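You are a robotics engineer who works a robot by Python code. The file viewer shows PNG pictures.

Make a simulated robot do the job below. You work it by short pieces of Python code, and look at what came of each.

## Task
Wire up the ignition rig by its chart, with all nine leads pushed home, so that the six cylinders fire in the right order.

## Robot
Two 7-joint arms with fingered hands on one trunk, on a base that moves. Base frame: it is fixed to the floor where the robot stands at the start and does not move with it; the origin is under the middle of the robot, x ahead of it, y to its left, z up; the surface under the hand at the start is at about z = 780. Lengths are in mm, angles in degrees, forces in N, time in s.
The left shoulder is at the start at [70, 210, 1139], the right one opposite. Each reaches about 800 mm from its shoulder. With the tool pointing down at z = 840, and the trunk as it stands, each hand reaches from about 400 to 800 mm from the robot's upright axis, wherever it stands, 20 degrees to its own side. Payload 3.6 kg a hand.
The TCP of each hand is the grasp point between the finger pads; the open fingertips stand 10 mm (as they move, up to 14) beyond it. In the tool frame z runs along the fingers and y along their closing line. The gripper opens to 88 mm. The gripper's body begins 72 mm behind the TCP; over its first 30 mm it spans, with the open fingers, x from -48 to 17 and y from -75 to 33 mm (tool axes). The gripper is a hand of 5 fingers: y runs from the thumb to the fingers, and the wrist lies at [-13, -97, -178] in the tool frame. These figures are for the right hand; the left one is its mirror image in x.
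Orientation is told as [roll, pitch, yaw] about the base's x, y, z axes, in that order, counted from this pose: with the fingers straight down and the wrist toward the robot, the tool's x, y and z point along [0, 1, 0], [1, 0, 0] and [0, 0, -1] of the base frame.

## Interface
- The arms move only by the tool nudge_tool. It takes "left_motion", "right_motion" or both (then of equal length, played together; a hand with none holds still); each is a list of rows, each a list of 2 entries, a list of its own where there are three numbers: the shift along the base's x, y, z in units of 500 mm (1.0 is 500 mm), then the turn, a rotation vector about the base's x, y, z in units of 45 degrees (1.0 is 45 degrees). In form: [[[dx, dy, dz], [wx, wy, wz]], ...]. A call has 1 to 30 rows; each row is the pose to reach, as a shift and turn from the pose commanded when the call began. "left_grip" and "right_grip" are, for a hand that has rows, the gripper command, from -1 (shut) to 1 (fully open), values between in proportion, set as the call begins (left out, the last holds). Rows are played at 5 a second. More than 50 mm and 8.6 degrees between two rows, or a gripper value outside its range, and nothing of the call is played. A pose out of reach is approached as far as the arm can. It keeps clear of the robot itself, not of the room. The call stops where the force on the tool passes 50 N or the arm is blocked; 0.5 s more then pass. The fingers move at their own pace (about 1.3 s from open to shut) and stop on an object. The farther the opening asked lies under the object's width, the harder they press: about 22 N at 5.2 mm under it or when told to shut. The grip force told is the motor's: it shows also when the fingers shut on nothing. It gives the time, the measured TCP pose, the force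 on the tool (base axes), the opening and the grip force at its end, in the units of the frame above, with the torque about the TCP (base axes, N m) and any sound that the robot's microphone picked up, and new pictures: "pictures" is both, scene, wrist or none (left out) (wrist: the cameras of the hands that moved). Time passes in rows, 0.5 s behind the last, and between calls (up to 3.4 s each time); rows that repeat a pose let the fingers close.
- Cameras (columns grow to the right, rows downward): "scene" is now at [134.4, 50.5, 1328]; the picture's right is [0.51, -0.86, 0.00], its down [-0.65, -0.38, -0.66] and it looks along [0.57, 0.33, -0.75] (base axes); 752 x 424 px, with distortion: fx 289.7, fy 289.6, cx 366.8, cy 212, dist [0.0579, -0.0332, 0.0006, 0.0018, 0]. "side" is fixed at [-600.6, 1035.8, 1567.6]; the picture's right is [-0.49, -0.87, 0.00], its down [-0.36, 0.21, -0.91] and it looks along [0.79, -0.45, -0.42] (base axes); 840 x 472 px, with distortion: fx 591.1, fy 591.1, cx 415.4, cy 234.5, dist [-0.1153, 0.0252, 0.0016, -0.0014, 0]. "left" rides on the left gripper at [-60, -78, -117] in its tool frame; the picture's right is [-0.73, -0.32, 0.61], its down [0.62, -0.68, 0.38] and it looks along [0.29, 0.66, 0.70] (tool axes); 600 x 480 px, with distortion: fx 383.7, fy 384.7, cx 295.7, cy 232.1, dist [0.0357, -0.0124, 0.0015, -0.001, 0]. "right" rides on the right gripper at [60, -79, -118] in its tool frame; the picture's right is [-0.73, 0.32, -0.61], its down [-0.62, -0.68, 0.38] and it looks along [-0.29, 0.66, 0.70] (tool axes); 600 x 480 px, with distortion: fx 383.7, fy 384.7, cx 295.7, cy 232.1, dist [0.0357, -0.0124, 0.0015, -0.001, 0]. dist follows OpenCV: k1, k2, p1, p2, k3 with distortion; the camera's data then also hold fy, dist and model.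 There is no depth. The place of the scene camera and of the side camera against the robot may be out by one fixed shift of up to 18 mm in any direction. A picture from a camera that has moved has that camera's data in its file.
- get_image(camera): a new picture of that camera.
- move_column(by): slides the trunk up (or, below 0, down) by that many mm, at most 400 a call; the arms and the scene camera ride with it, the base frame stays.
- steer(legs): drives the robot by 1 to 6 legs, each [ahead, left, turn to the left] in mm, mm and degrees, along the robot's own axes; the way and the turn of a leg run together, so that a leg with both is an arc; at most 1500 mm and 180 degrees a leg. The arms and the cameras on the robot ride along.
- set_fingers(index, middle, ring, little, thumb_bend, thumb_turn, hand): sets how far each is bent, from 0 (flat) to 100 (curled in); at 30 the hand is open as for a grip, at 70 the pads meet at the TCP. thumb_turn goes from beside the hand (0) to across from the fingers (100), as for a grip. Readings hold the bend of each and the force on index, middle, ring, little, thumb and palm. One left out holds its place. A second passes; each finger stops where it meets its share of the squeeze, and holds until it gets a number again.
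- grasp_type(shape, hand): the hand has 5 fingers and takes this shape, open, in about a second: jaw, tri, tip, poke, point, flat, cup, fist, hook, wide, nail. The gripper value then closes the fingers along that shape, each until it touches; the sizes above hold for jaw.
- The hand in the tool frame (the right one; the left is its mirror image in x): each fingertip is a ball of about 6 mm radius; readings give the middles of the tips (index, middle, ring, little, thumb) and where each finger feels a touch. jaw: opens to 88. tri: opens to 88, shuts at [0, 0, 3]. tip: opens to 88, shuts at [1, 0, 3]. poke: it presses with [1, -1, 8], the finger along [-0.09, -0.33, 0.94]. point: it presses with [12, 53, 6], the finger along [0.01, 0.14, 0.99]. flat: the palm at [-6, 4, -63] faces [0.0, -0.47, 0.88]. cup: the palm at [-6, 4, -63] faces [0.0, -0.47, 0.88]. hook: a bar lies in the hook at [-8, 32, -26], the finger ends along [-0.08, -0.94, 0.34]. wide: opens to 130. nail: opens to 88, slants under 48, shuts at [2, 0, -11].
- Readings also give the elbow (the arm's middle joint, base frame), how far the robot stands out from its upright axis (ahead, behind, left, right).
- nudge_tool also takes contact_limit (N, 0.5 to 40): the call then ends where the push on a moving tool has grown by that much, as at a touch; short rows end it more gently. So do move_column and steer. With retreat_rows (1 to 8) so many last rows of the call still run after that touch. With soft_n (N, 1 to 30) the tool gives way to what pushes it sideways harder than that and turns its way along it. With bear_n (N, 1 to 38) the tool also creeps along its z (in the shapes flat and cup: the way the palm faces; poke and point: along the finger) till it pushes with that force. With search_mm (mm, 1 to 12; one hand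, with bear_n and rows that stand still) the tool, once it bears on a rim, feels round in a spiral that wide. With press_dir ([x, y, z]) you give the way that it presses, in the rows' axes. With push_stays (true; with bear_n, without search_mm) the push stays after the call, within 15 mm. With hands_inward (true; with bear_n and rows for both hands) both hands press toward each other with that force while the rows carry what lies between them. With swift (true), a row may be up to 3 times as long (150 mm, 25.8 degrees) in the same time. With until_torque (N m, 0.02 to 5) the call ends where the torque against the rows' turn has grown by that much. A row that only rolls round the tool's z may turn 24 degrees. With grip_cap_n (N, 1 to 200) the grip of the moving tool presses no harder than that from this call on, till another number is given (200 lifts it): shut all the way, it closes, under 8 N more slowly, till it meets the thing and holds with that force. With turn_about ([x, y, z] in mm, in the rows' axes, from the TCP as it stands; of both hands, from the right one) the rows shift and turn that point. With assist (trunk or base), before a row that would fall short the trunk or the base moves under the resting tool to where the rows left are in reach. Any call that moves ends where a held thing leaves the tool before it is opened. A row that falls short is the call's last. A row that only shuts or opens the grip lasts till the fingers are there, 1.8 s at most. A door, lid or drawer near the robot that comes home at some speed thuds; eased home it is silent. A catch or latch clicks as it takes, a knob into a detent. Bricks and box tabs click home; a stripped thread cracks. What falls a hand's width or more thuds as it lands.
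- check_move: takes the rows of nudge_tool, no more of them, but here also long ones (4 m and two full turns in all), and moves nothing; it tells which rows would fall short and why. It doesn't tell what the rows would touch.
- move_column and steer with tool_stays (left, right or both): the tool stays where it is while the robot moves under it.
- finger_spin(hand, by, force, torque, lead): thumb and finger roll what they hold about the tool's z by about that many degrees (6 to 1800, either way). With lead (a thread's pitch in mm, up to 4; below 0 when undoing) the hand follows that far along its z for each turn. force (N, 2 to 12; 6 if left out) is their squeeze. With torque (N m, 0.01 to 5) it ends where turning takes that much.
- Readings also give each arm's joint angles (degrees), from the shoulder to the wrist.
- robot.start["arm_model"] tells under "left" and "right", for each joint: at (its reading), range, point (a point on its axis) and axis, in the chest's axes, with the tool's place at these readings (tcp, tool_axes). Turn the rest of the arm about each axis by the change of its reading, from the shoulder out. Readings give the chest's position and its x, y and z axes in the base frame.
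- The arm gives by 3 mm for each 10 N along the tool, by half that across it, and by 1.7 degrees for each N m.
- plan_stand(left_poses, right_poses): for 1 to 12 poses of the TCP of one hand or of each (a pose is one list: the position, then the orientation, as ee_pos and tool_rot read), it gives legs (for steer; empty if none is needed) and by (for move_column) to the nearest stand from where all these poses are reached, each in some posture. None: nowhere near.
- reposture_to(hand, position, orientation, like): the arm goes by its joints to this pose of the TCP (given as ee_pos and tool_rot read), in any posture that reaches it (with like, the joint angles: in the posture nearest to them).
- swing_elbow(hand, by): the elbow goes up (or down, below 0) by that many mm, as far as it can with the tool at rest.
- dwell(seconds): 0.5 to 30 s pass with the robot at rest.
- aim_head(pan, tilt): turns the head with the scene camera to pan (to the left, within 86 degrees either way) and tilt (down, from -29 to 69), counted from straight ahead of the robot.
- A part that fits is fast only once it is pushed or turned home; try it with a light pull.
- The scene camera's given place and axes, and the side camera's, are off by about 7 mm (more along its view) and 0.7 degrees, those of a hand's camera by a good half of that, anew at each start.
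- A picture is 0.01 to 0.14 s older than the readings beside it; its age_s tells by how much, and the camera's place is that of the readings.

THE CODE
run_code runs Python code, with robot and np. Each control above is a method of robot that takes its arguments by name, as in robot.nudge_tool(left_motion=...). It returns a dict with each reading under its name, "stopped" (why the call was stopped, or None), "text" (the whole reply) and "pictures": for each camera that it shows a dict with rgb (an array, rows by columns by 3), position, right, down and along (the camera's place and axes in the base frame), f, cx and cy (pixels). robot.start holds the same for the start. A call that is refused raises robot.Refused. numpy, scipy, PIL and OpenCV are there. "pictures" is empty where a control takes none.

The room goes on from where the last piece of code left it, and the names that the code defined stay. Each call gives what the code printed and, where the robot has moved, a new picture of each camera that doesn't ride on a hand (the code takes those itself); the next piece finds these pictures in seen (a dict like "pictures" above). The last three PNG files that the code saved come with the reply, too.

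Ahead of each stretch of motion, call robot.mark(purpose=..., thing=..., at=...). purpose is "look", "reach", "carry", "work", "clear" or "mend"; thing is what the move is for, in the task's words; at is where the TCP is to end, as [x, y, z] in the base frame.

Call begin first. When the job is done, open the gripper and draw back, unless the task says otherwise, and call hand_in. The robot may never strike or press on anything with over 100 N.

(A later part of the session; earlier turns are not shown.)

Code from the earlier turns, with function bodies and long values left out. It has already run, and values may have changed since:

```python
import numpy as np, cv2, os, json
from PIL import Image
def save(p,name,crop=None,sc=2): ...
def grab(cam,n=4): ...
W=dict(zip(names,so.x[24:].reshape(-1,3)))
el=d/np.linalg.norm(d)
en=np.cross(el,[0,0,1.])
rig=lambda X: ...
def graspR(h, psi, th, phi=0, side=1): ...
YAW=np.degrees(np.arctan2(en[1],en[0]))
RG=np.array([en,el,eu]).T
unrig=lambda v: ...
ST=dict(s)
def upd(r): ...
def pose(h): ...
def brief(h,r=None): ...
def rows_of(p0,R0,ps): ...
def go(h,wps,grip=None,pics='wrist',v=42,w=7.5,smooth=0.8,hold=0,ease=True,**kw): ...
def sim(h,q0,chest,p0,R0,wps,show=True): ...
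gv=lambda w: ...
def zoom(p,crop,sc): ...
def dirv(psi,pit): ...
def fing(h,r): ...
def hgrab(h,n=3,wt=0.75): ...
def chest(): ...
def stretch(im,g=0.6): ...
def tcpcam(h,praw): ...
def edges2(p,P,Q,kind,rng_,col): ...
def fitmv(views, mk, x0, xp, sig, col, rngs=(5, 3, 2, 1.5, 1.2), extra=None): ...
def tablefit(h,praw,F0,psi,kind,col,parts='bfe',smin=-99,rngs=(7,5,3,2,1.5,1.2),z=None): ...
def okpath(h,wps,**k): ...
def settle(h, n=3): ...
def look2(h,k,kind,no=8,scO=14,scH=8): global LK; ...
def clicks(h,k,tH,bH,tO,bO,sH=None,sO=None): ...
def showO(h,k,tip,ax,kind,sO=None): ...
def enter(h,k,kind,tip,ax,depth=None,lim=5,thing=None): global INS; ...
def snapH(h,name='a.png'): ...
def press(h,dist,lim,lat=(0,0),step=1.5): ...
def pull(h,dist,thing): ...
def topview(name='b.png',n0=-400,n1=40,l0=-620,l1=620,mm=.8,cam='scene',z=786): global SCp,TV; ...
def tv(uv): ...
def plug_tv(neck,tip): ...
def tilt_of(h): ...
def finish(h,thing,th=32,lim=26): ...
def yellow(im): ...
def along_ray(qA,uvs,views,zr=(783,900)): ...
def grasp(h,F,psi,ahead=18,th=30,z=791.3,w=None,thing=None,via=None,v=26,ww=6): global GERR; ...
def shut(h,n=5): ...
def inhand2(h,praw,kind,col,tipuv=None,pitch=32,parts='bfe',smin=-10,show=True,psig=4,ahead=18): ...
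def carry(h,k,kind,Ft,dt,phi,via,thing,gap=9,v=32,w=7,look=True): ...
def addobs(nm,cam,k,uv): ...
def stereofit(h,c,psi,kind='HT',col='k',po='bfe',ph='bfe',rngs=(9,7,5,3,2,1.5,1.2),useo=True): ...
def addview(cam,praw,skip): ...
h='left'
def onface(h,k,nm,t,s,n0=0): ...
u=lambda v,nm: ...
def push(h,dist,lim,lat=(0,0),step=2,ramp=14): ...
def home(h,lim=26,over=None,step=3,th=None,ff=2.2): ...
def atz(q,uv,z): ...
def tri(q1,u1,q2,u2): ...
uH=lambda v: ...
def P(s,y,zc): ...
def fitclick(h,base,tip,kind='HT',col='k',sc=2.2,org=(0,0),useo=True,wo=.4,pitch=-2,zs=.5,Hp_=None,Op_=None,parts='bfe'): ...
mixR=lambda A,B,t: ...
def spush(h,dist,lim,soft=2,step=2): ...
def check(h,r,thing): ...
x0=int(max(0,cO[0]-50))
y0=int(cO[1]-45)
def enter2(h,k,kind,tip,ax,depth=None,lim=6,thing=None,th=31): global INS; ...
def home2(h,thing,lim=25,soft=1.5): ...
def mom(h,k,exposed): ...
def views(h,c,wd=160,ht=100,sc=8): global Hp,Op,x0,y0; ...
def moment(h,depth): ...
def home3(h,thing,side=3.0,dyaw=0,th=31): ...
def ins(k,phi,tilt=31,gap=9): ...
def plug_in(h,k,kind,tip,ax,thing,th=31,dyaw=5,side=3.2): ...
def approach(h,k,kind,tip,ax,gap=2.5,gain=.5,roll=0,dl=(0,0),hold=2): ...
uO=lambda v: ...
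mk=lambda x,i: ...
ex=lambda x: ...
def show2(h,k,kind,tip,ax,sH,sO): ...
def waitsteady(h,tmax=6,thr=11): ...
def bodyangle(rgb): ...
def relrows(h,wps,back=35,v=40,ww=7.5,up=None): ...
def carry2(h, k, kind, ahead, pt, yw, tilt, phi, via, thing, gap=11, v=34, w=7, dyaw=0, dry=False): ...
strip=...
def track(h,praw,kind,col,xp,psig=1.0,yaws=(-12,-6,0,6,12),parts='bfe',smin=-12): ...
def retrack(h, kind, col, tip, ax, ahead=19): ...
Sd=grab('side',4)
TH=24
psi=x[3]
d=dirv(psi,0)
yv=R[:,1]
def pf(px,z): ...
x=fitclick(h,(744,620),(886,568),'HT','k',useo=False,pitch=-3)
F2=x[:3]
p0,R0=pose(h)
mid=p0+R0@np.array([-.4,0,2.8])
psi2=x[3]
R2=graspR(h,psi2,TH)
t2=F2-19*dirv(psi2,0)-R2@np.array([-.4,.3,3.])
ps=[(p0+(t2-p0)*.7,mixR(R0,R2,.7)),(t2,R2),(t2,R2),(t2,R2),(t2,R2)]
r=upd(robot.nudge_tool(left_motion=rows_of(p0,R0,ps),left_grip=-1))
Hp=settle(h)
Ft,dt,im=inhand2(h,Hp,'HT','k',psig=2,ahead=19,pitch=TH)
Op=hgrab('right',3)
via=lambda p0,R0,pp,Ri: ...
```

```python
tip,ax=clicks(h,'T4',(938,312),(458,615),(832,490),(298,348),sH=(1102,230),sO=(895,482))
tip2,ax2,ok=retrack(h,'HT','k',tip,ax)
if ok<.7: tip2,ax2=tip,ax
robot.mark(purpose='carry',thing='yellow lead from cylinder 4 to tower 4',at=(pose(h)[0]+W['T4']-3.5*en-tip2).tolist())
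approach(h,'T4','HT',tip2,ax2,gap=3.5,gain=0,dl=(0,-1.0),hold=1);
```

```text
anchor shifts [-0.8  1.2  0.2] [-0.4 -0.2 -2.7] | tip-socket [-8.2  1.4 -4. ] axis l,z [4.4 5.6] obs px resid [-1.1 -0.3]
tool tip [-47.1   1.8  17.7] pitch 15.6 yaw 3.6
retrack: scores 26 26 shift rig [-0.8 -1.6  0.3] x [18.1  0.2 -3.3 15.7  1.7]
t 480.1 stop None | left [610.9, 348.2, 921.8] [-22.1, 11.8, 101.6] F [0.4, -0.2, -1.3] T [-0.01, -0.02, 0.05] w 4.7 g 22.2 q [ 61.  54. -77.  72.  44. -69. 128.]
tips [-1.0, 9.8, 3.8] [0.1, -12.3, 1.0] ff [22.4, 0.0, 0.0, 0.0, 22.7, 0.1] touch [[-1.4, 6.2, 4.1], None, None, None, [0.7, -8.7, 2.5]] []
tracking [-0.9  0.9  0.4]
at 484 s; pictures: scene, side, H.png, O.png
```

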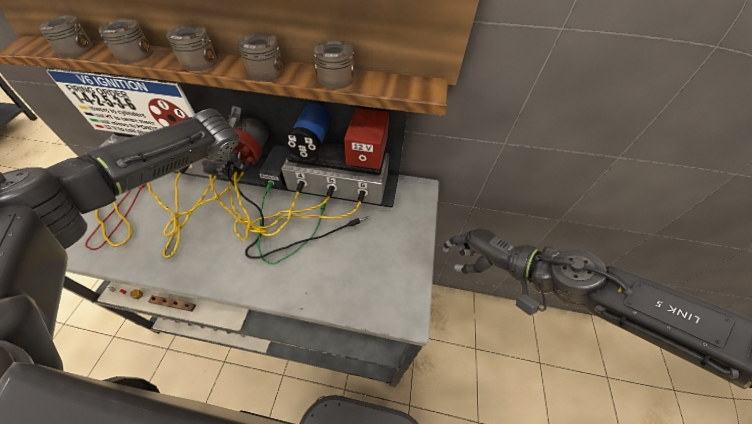

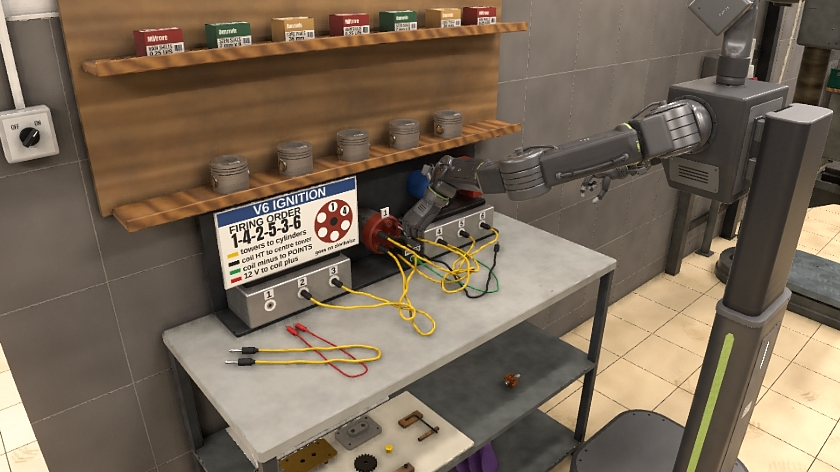

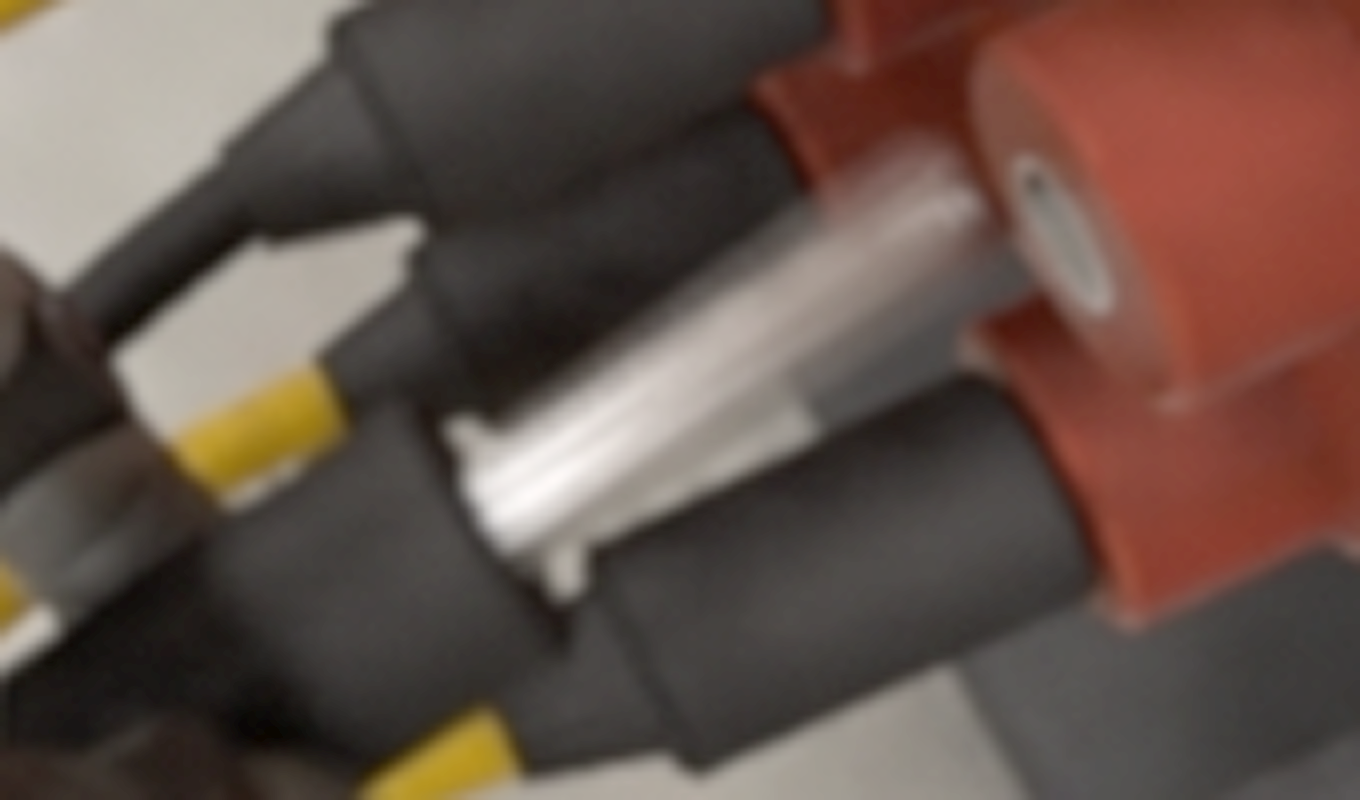

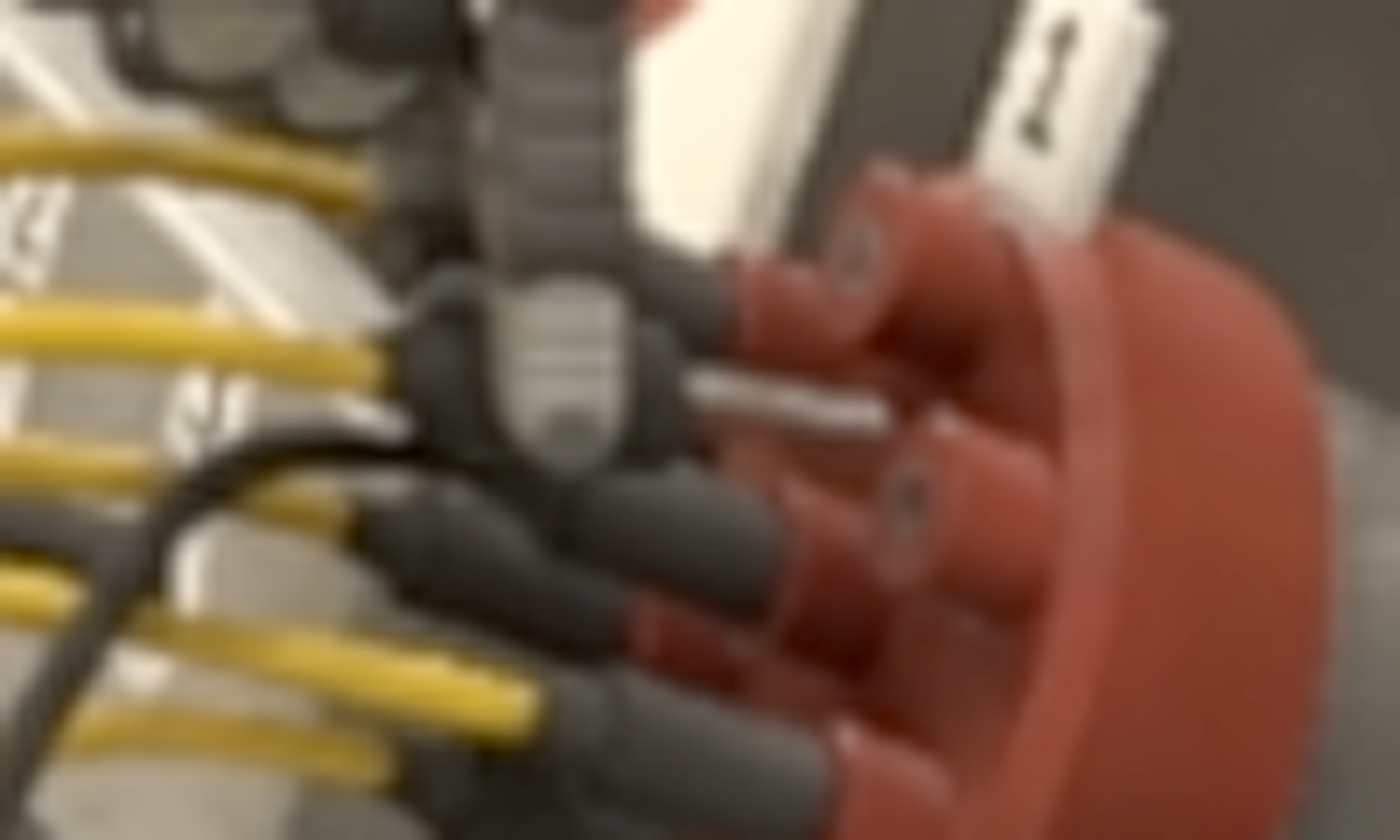

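```python
look2(h,'T4','HT',no=3);
```

```text
at 489 s; pictures: H.png, O.png
```

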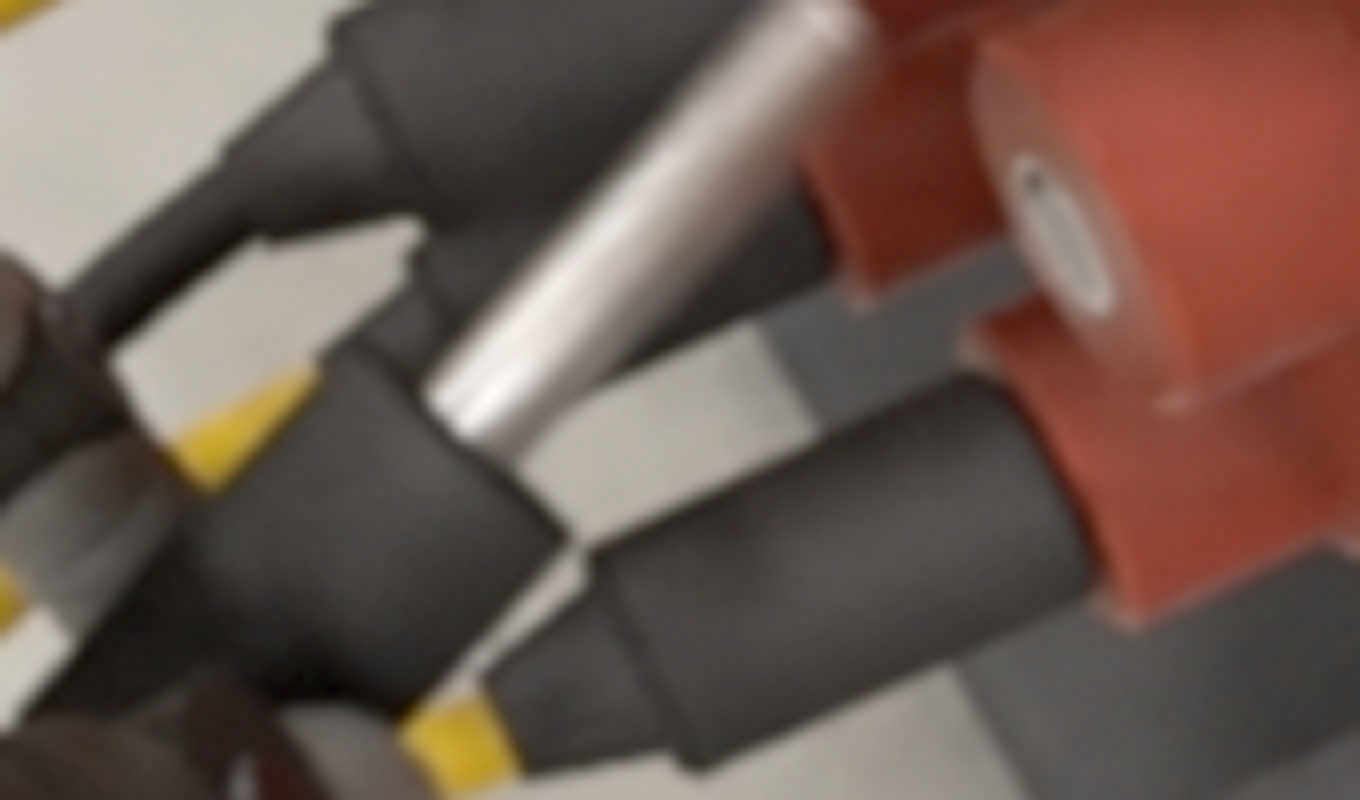

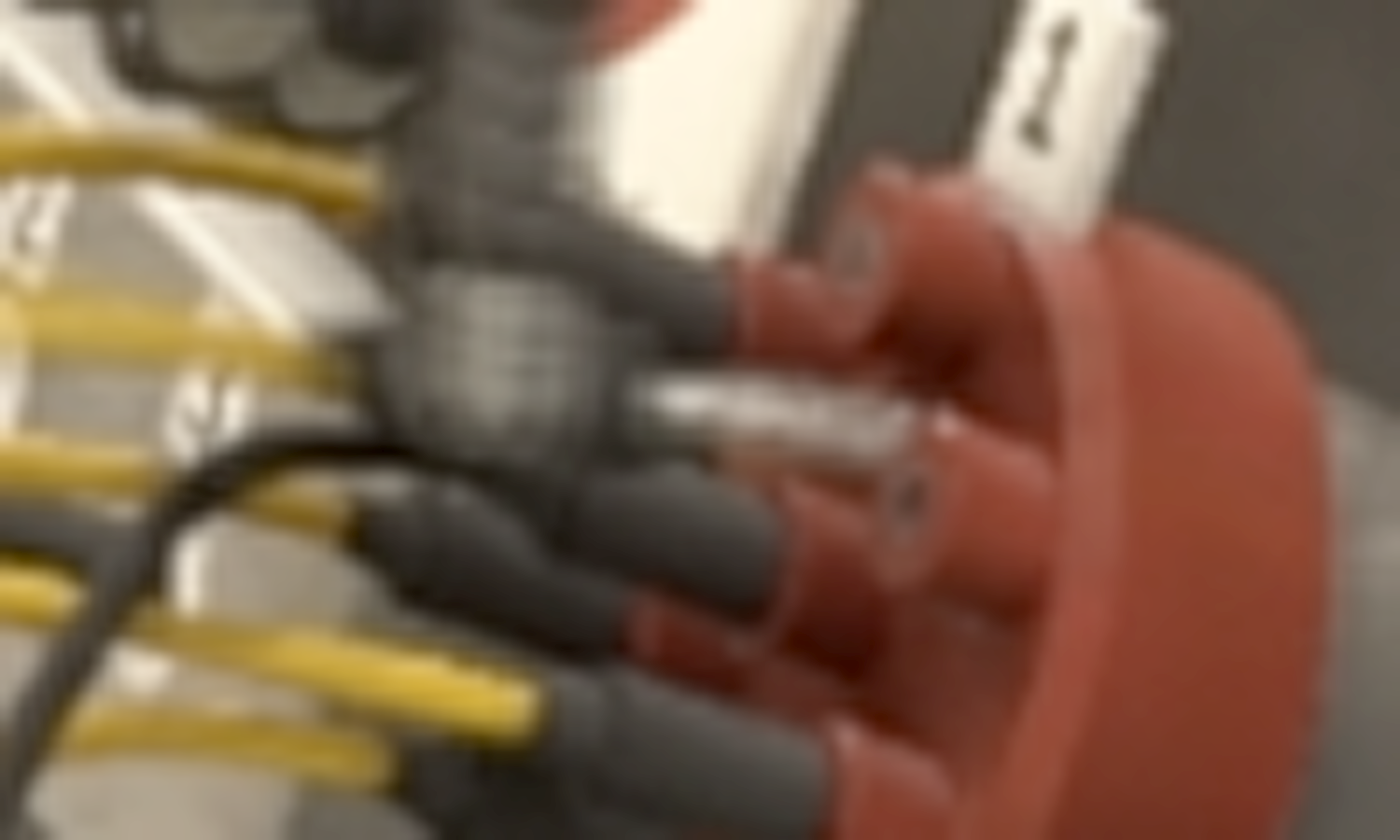

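```python
LOG=[]
for i in range(12):
    r=upd(robot.dwell(seconds=0.5)); a=robot.get_image(camera=h)['pictures'][h]['rgb']
    LOG.append((r['time_s'],r[h+'_fingertips'][0],r[h+'_fingertips'][4],r[h+'_finger forces'][::4],r[h+'_bend'],a))
    print(*LOG[-1][:5])
ox,oy=LK['H'][1]
strip=np.vstack([np.hstack([cv2.resize(L[5][oy-25:oy+125,ox-40:ox+160],None,fx=1.8,fy=1.8,interpolation=cv2.INTER_CUBIC) for L in LOG[j*4:j*4+4]]) for j in range(3)])
Image.fromarray(stretch(strip,.7)).save('a.png')
```

```text
490.3 [-1.2, 8.6, 4.6] [-1.3, -12.5, 2.7] [23.4, 23.4] [67.0, 100.0, 100.0, 100.0, 65.0, 100.0]
491.1 [-0.9, 6.0, 2.6] [-17.7, -5.2, 0.5] [25.6, 25.3] [69.0, 100.0, 100.0, 100.0, 69.0, 91.0]
491.9 [-0.9, 6.0, 2.6] [-19.1, -3.9, -0.9] [26.6, 26.5] [69.0, 100.0, 100.0, 100.0, 69.0, 91.0]
492.7 [-0.7, 3.0, 3.9] [-20.9, -0.1, -2.0] [29.0, 28.4] [71.0, 100.0, 100.0, 100.0, 71.0, 89.0]
493.6 [-1.8, 1.0, 3.0] [-11.1, 2.6, -1.6] [0.1, 0.0] [71.0, 94.0, 96.0, 97.0, 84.0, 100.0]
494.1 [-1.9, -1.2, 2.6] [-10.5, 1.0, 0.1] [0.0, 0.0] [71.0, 93.0, 95.0, 96.0, 74.0, 97.0]
494.9 [-2.7, -5.4, -0.1] [-11.0, 4.4, -1.4] [0.0, 0.0] [73.0, 98.0, 100.0, 100.0, 76.0, 96.0]
495.5 [-3.5, -5.9, 0.1] [-12.2, 4.8, -2.5] [0.0, 0.0] [73.0, 99.0, 100.0, 100.0, 76.0, 95.0]
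496.3 [-3.5, -5.9, 0.1] [-11.8, 2.8, -1.2] [0.1, 0.0] [73.0, 99.0, 100.0, 100.0, 75.0, 96.0]
497.1 [-3.5, -5.9, 0.1] [-11.8, 2.8, -1.2] [0.0, 0.0] [73.0, 98.0, 99.0, 100.0, 75.0, 96.0]
497.9 [-3.5, -5.9, 0.1] [-11.8, 2.8, -1.2] [0.0, 0.1] [73.0, 98.0, 99.0, 100.0, 75.0, 96.0]
498.8 [-3.5, -5.9, 0.1] [-11.8, 2.8, -1.2] [0.1, 0.0] [73.0, 98.0, 99.0, 100.0, 75.0, 96.0]
Traceback (most recent call last):
  File "code210", line 7, in <module>
    strip=np.vstack([np.hstack([cv2.resize(L[5][oy-25:oy+125,ox-40:ox+160],None,fx=1.8,fy=1.8,interpolation=cv2.INTER_CUBIC) for L in LOG[j*4:j*4+4]]) for j in range(3)])
                                           ~^^^
KeyError: 5
at 499 s; pictures: scene, side
```

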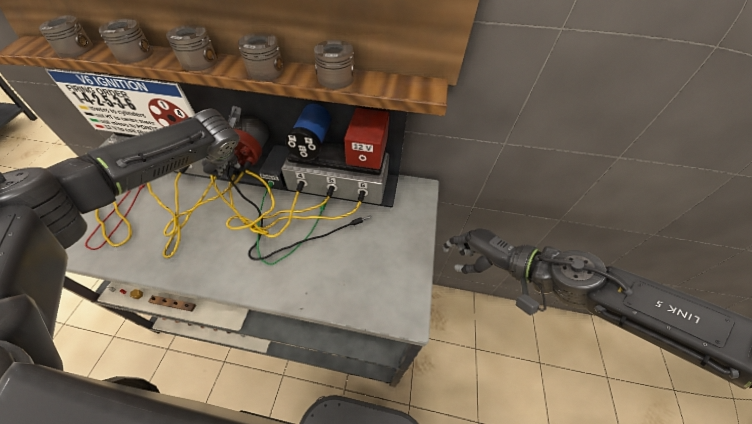

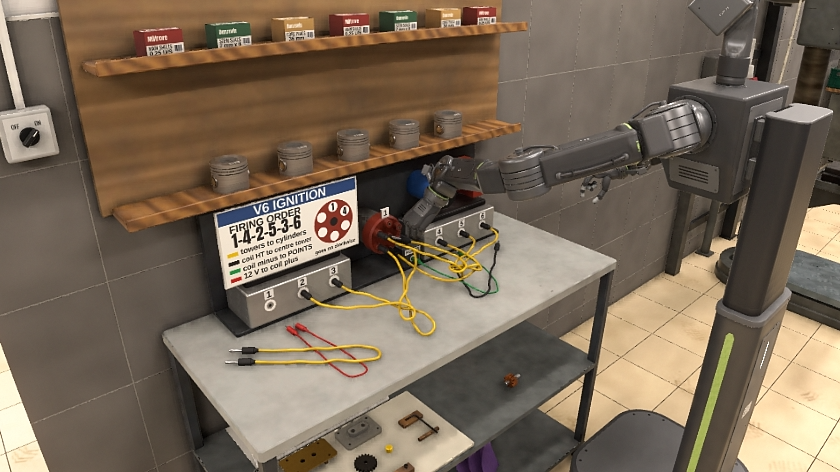

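```python
print(ST.get('heard'), r['text'][:600])
ox,oy=LK['H'][1]
strip=np.vstack([np.hstack([cv2.resize(L_[5][170:400,170:500],None,fx=1.1,fy=1.1,interpolation=cv2.INTER_CUBIC) for L_ in LOG[j*4:j*4+4]]) for j in range(2)])
Image.fromarray(stretch(strip,.7)).save('a.png')
Op=hgrab('right',4); Image.fromarray(zoom(Op,(0,0,270,270),5)).save('b.png')
Sd=grab('side',4)
Image.fromarray(zoom(Sd,(350,190,550,340),7)).save('c.png')
```

```text
snap time_s: 498.8
left_ee_pos: [610.8, 348.4, 921.9]
left_tool_rot: [-22.2, 11.6, 101.6]
left_wrist_force: [1.6, 0.1, -0.2]
left_mean force: [-0.23, 0.03, -0.22]
left_wrist_torque: [0.01, -0.01, 0.01]
left_gripper_width: 0.0
left_gripper_force: 21.9
left_shape: tip
left_bend: [73.0, 98.0, 99.0, 100.0, 75.0, 96.0]
left_finger forces: [0.1, 0.0, 0.0, 0.2, 0.0, 0.0]
left_fingertips: [[-3.5, -5.9, 0.1], [8.7, -3.0, -46.3], [21.8, -4.0, -52.1], [31.3, -4.9, -56.7], [-11.8, 2.8, -1.2]]
left_joint angles: [61.2, 53.7, -76.9, 72.0, 43.8, -68.7, 128.5]
left_elbow: [262.5, 274.8, 1182.1]
right_ee_pos: [563.
Traceback (most recent call last):
  File "code211", line 3, in <module>
    strip=np.vstack([np.hstack([cv2.resize(L_[5][170:400,170:500],None,fx=1.1,fy=1.1,interpolation=cv2.INTER_CUBIC) for L_ in LOG[j*4:j*4+4]]) for j in range(2)])
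                                           ~~^^^
KeyError: 5
at 499 s; pictures: none, as the robot has not moved
```

```python
LG=[L_ for L_ in LOG if isinstance(L_,tuple)]
print([L_.get('heard') for L_ in LOG if isinstance(L_,dict)])
strip=np.vstack([np.hstack([cv2.resize(L_[5][170:400,170:500],None,fx=1.1,fy=1.1,interpolation=cv2.INTER_CUBIC) for L_ in LG[j*4:j*4+4]]) for j in range(2)])
Image.fromarray(stretch(strip,.7)).save('a.png')
Op=hgrab('right',4); Image.fromarray(zoom(Op,(0,0,270,270),5)).save('b.png')
Sd=grab('side',4)
Image.fromarray(zoom(Sd,(350,190,550,340),7)).save('c.png')
```

```text
[None, None, None, None, None, None, None, None, None, None, None, None]
at 503 s; pictures: a.png, b.png, c.png
```

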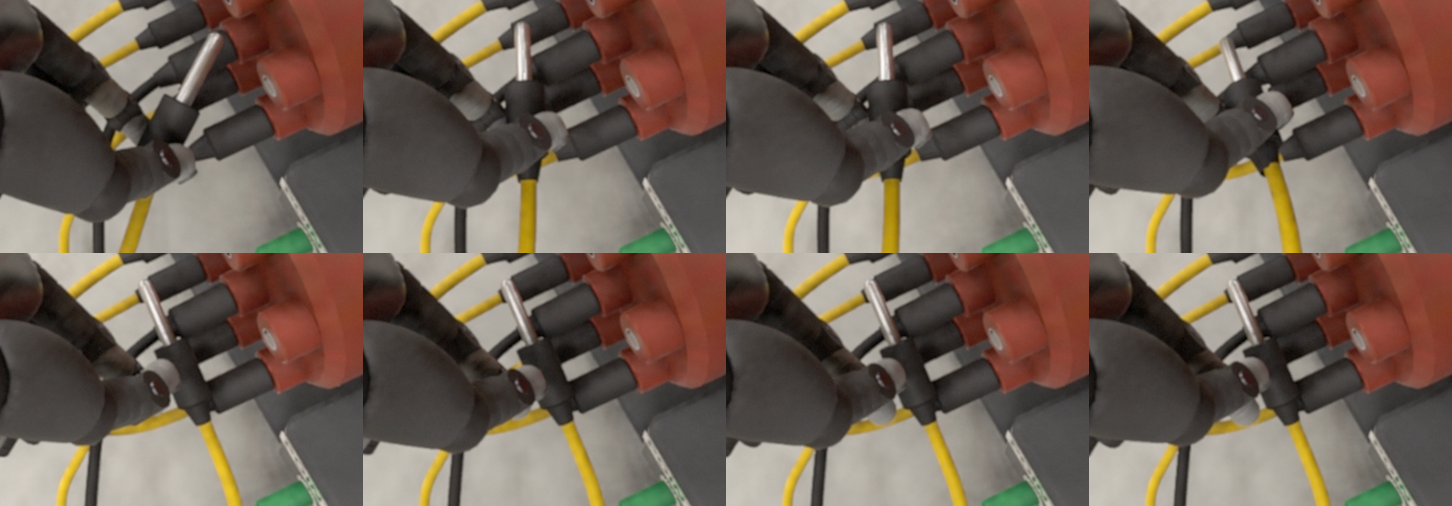

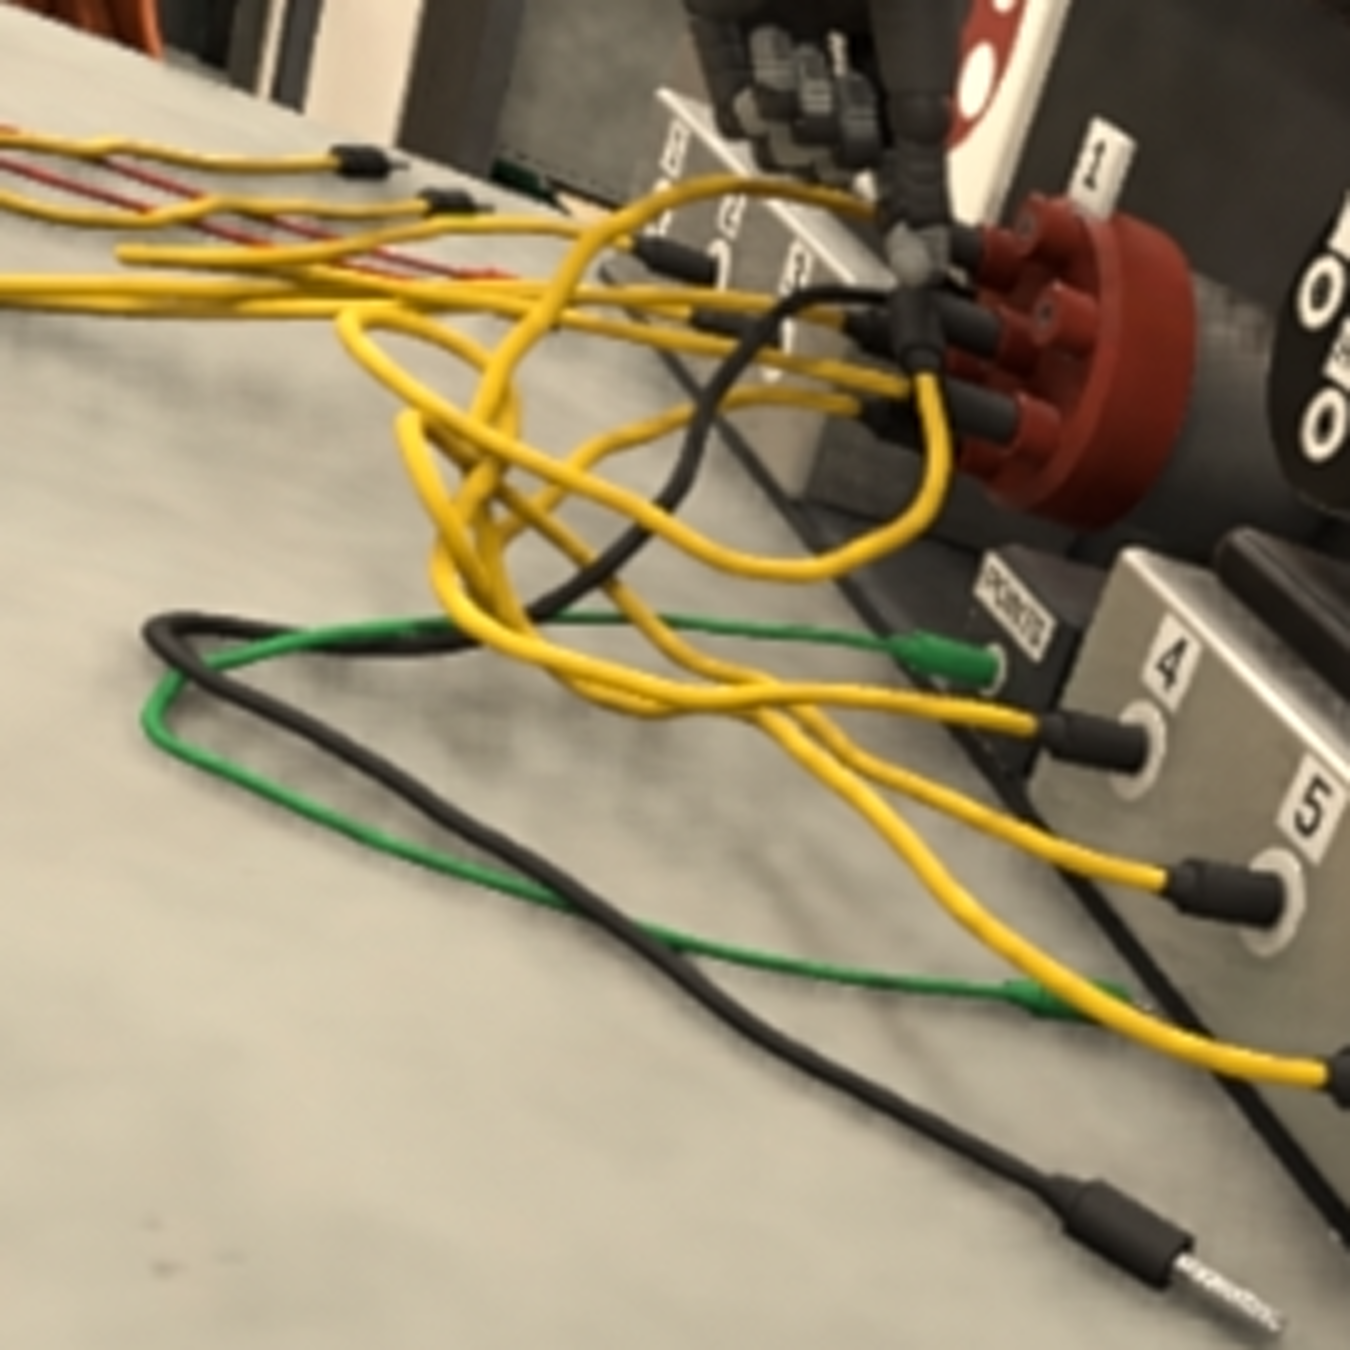

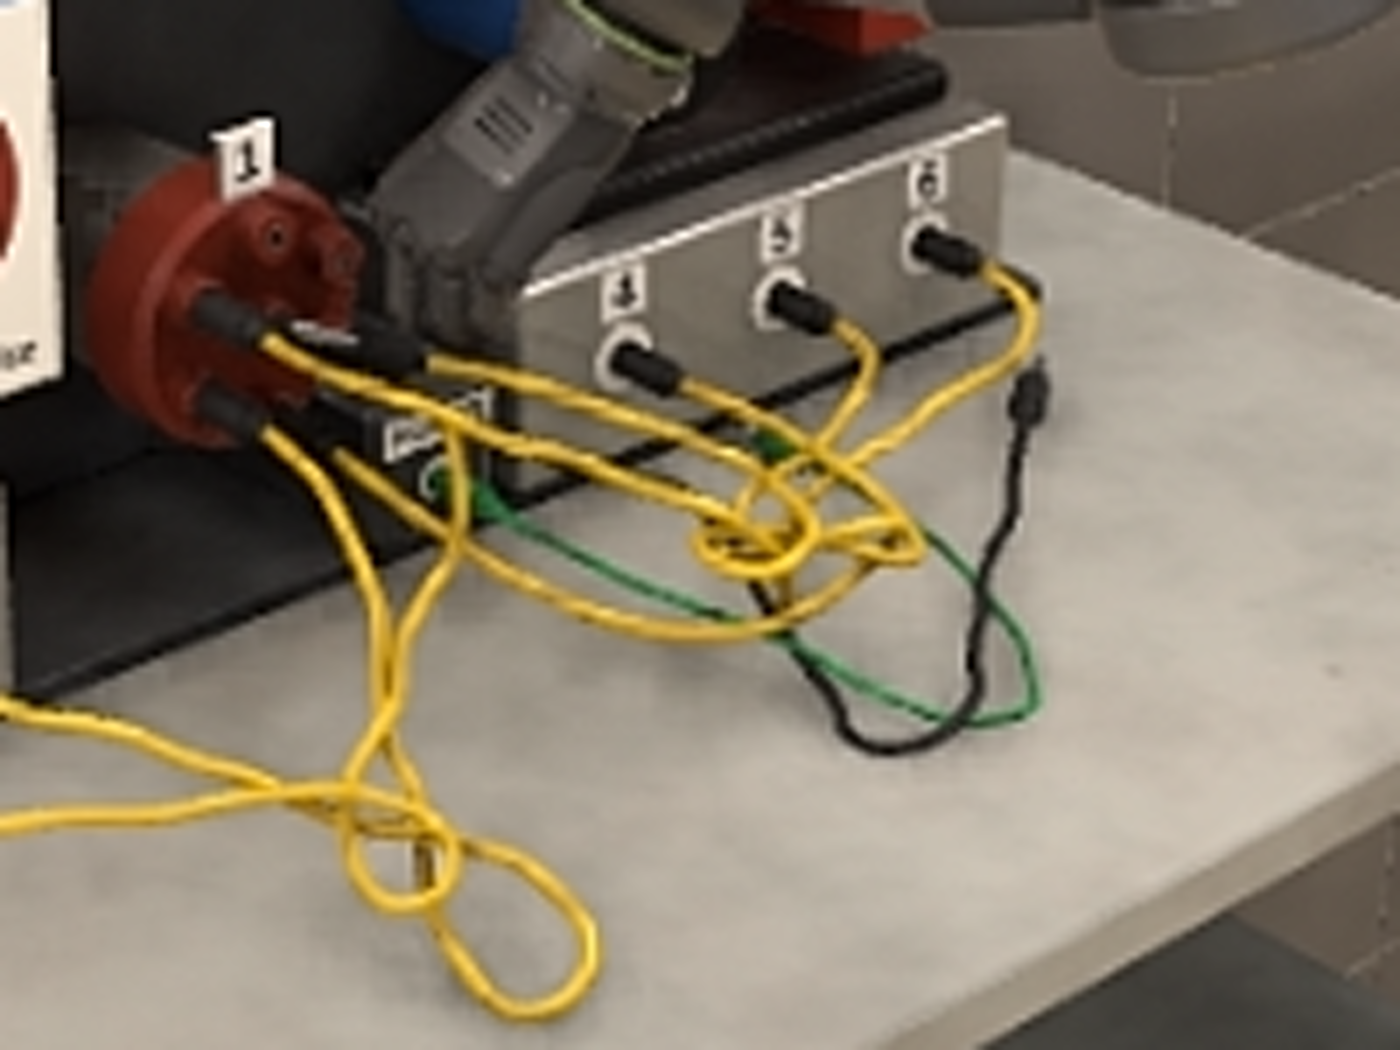

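```python
LOG=[L_ for L_ in LOG if isinstance(L_,dict)]
topview('b.png',-330,30,-450,130,.4)
Hp=hgrab('left',3); save(Hp['rgb'],'a.png',sc=2.2)
```

```text
at 508 s; pictures: b.png, a.png
```

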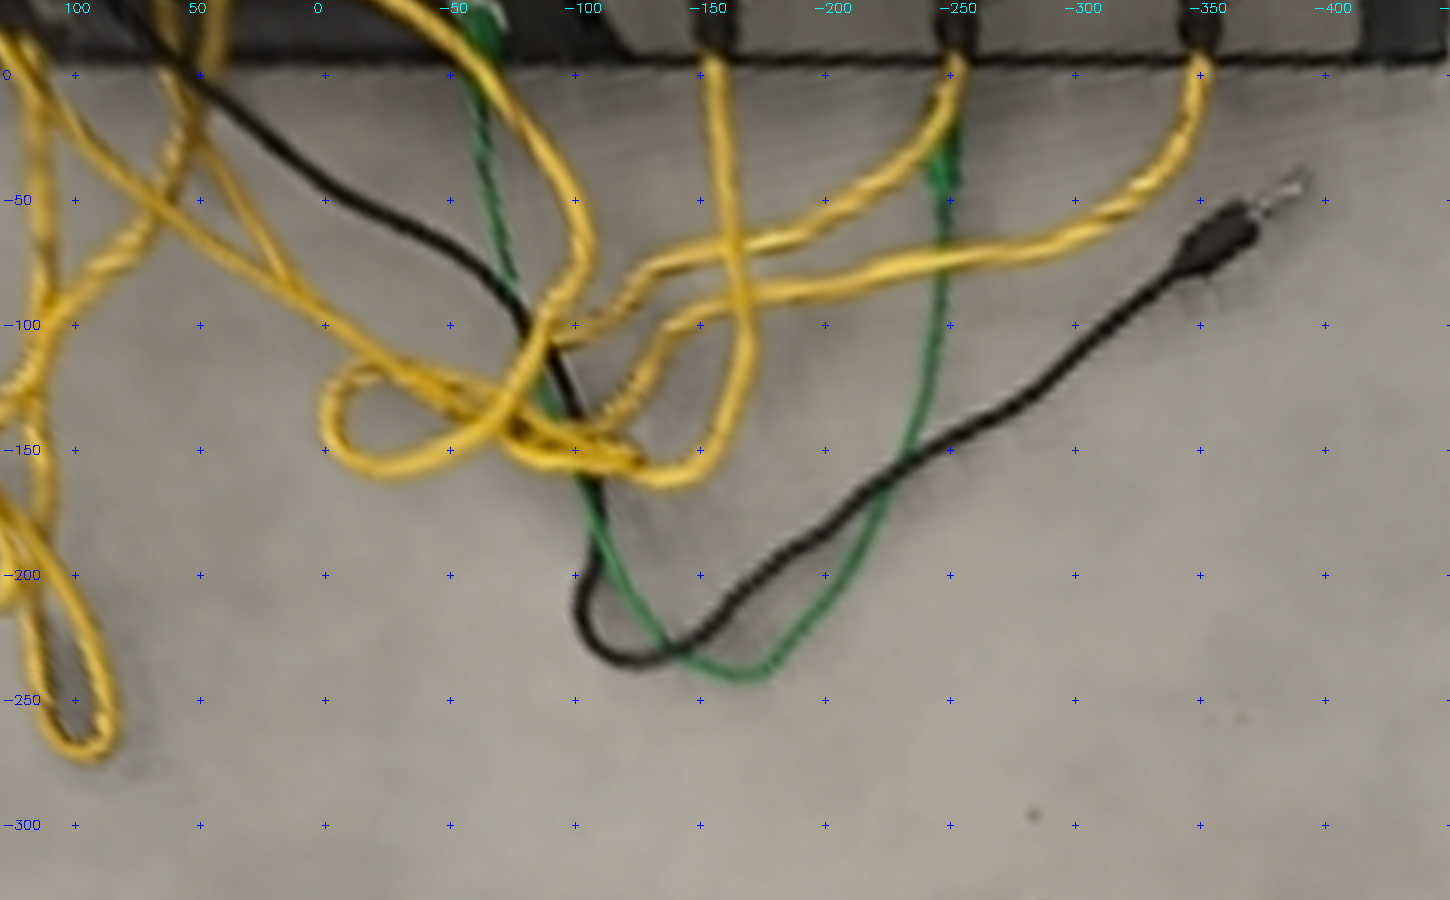

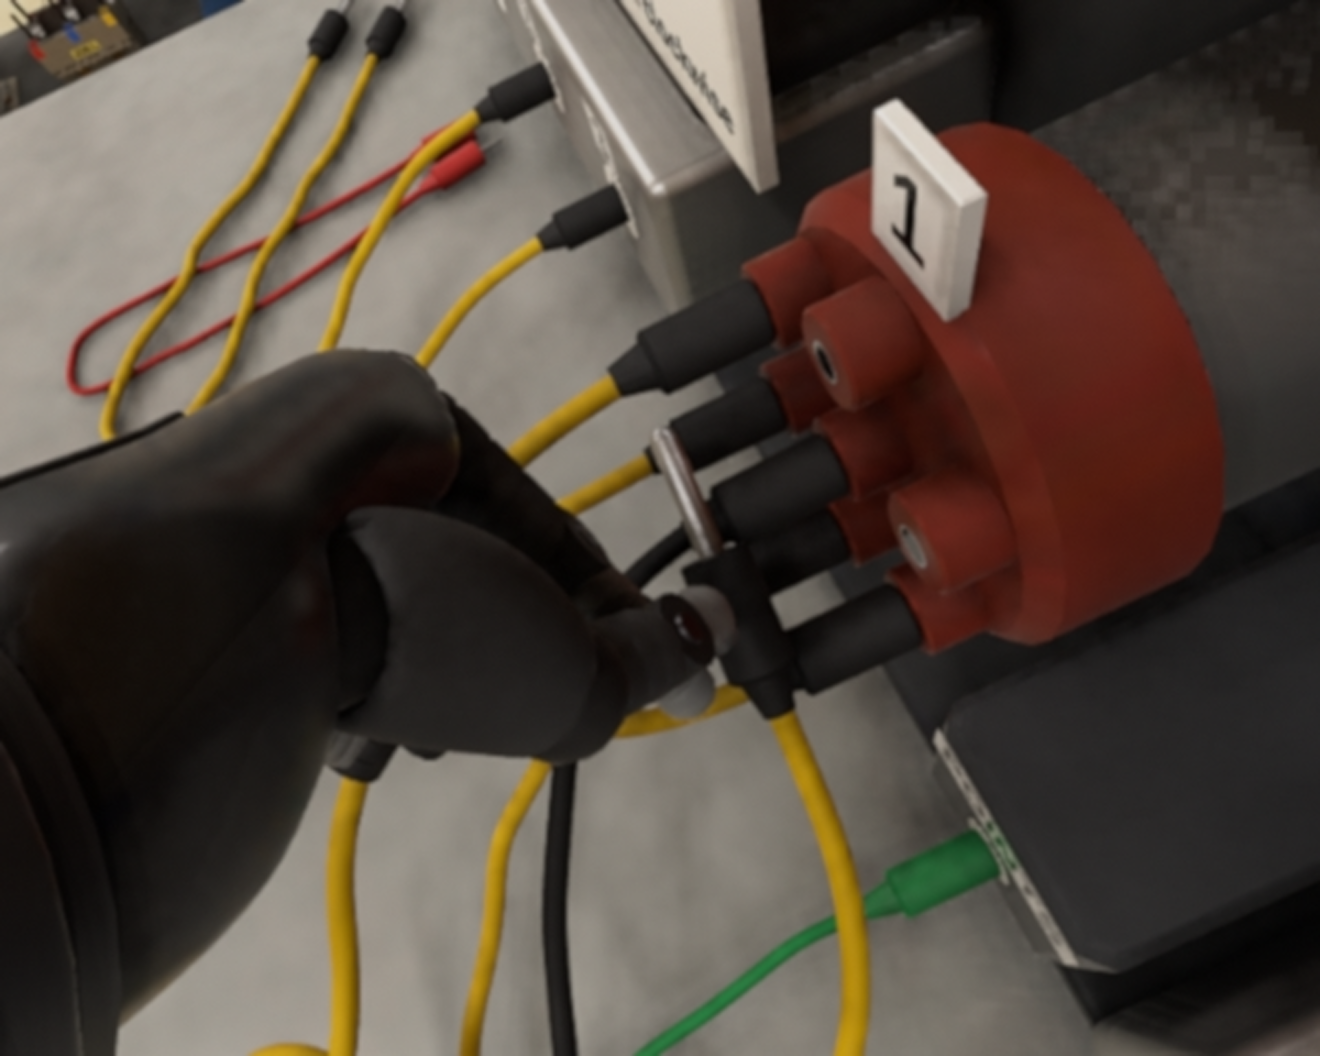

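```python
Q0=tv((668*0+995,412)); Q0[2]=783; print(rig(Q0))
psq=YAW-44; Rq=graspR(h,psq,22); p0,R0=pose(h)
hv=(Q0-Rq[:,2]*65,Rq)
wps=[(p0+[0,0,32]-14*en,R0),(unrig([-120,-110,965]),mixR(R0,Rq,.3)),(unrig([-160,-225,905]),mixR(R0,Rq,.8)),hv]
print(okpath(h,wps,v=36)); sim(h,ST['left_joint angles'],chest(),p0,R0,wps)
robot.mark(purpose='reach',thing='cord of the black lead',at=hv[0].tolist())
r=go(h,wps,grip=gv(16),v=36,pics='none')
views(h,Q0,wd=200,ht=130,sc=6)
```

```text
[-134.8 -268.   783. ]
(11, 'every row is in reach')
[-67.1 -32.9 953.9] err 0.0 worst 0.0 margin 10 [ 66.  59. -81.  80.  47. -71. 130.] elbow [238. 456. -68.]
[-120. -110.  965.] err 0.0 worst 0.0 margin 5 [ 67.  65. -86. 105.  39. -76. 137.] elbow [211. 475. -57.]
[-160. -225.  905.] err 0.0 worst 0.0 margin 4 [ 44.  57. -74. 114.  16. -77. 129.] elbow [ 207.  449. -132.]
[-152.3 -251.1  843.3] err 0.0 worst 0.0 margin 12 [ 25.  46. -58. 104.   3. -69. 114.] elbow [ 181.  412. -201.]
t 512.5 stop None | left [556.8, 113.1, 843.7] [-22.0, 0.2, 57.3] F [0.5, 0.6, -0.2] T [-0.01, 0.03, 0.01] w 14.7 g 0.1 q [ 50.  50. -91. 104.  10. -67. 134.]
at 512 s; pictures: scene, side, a.png, b.png
```

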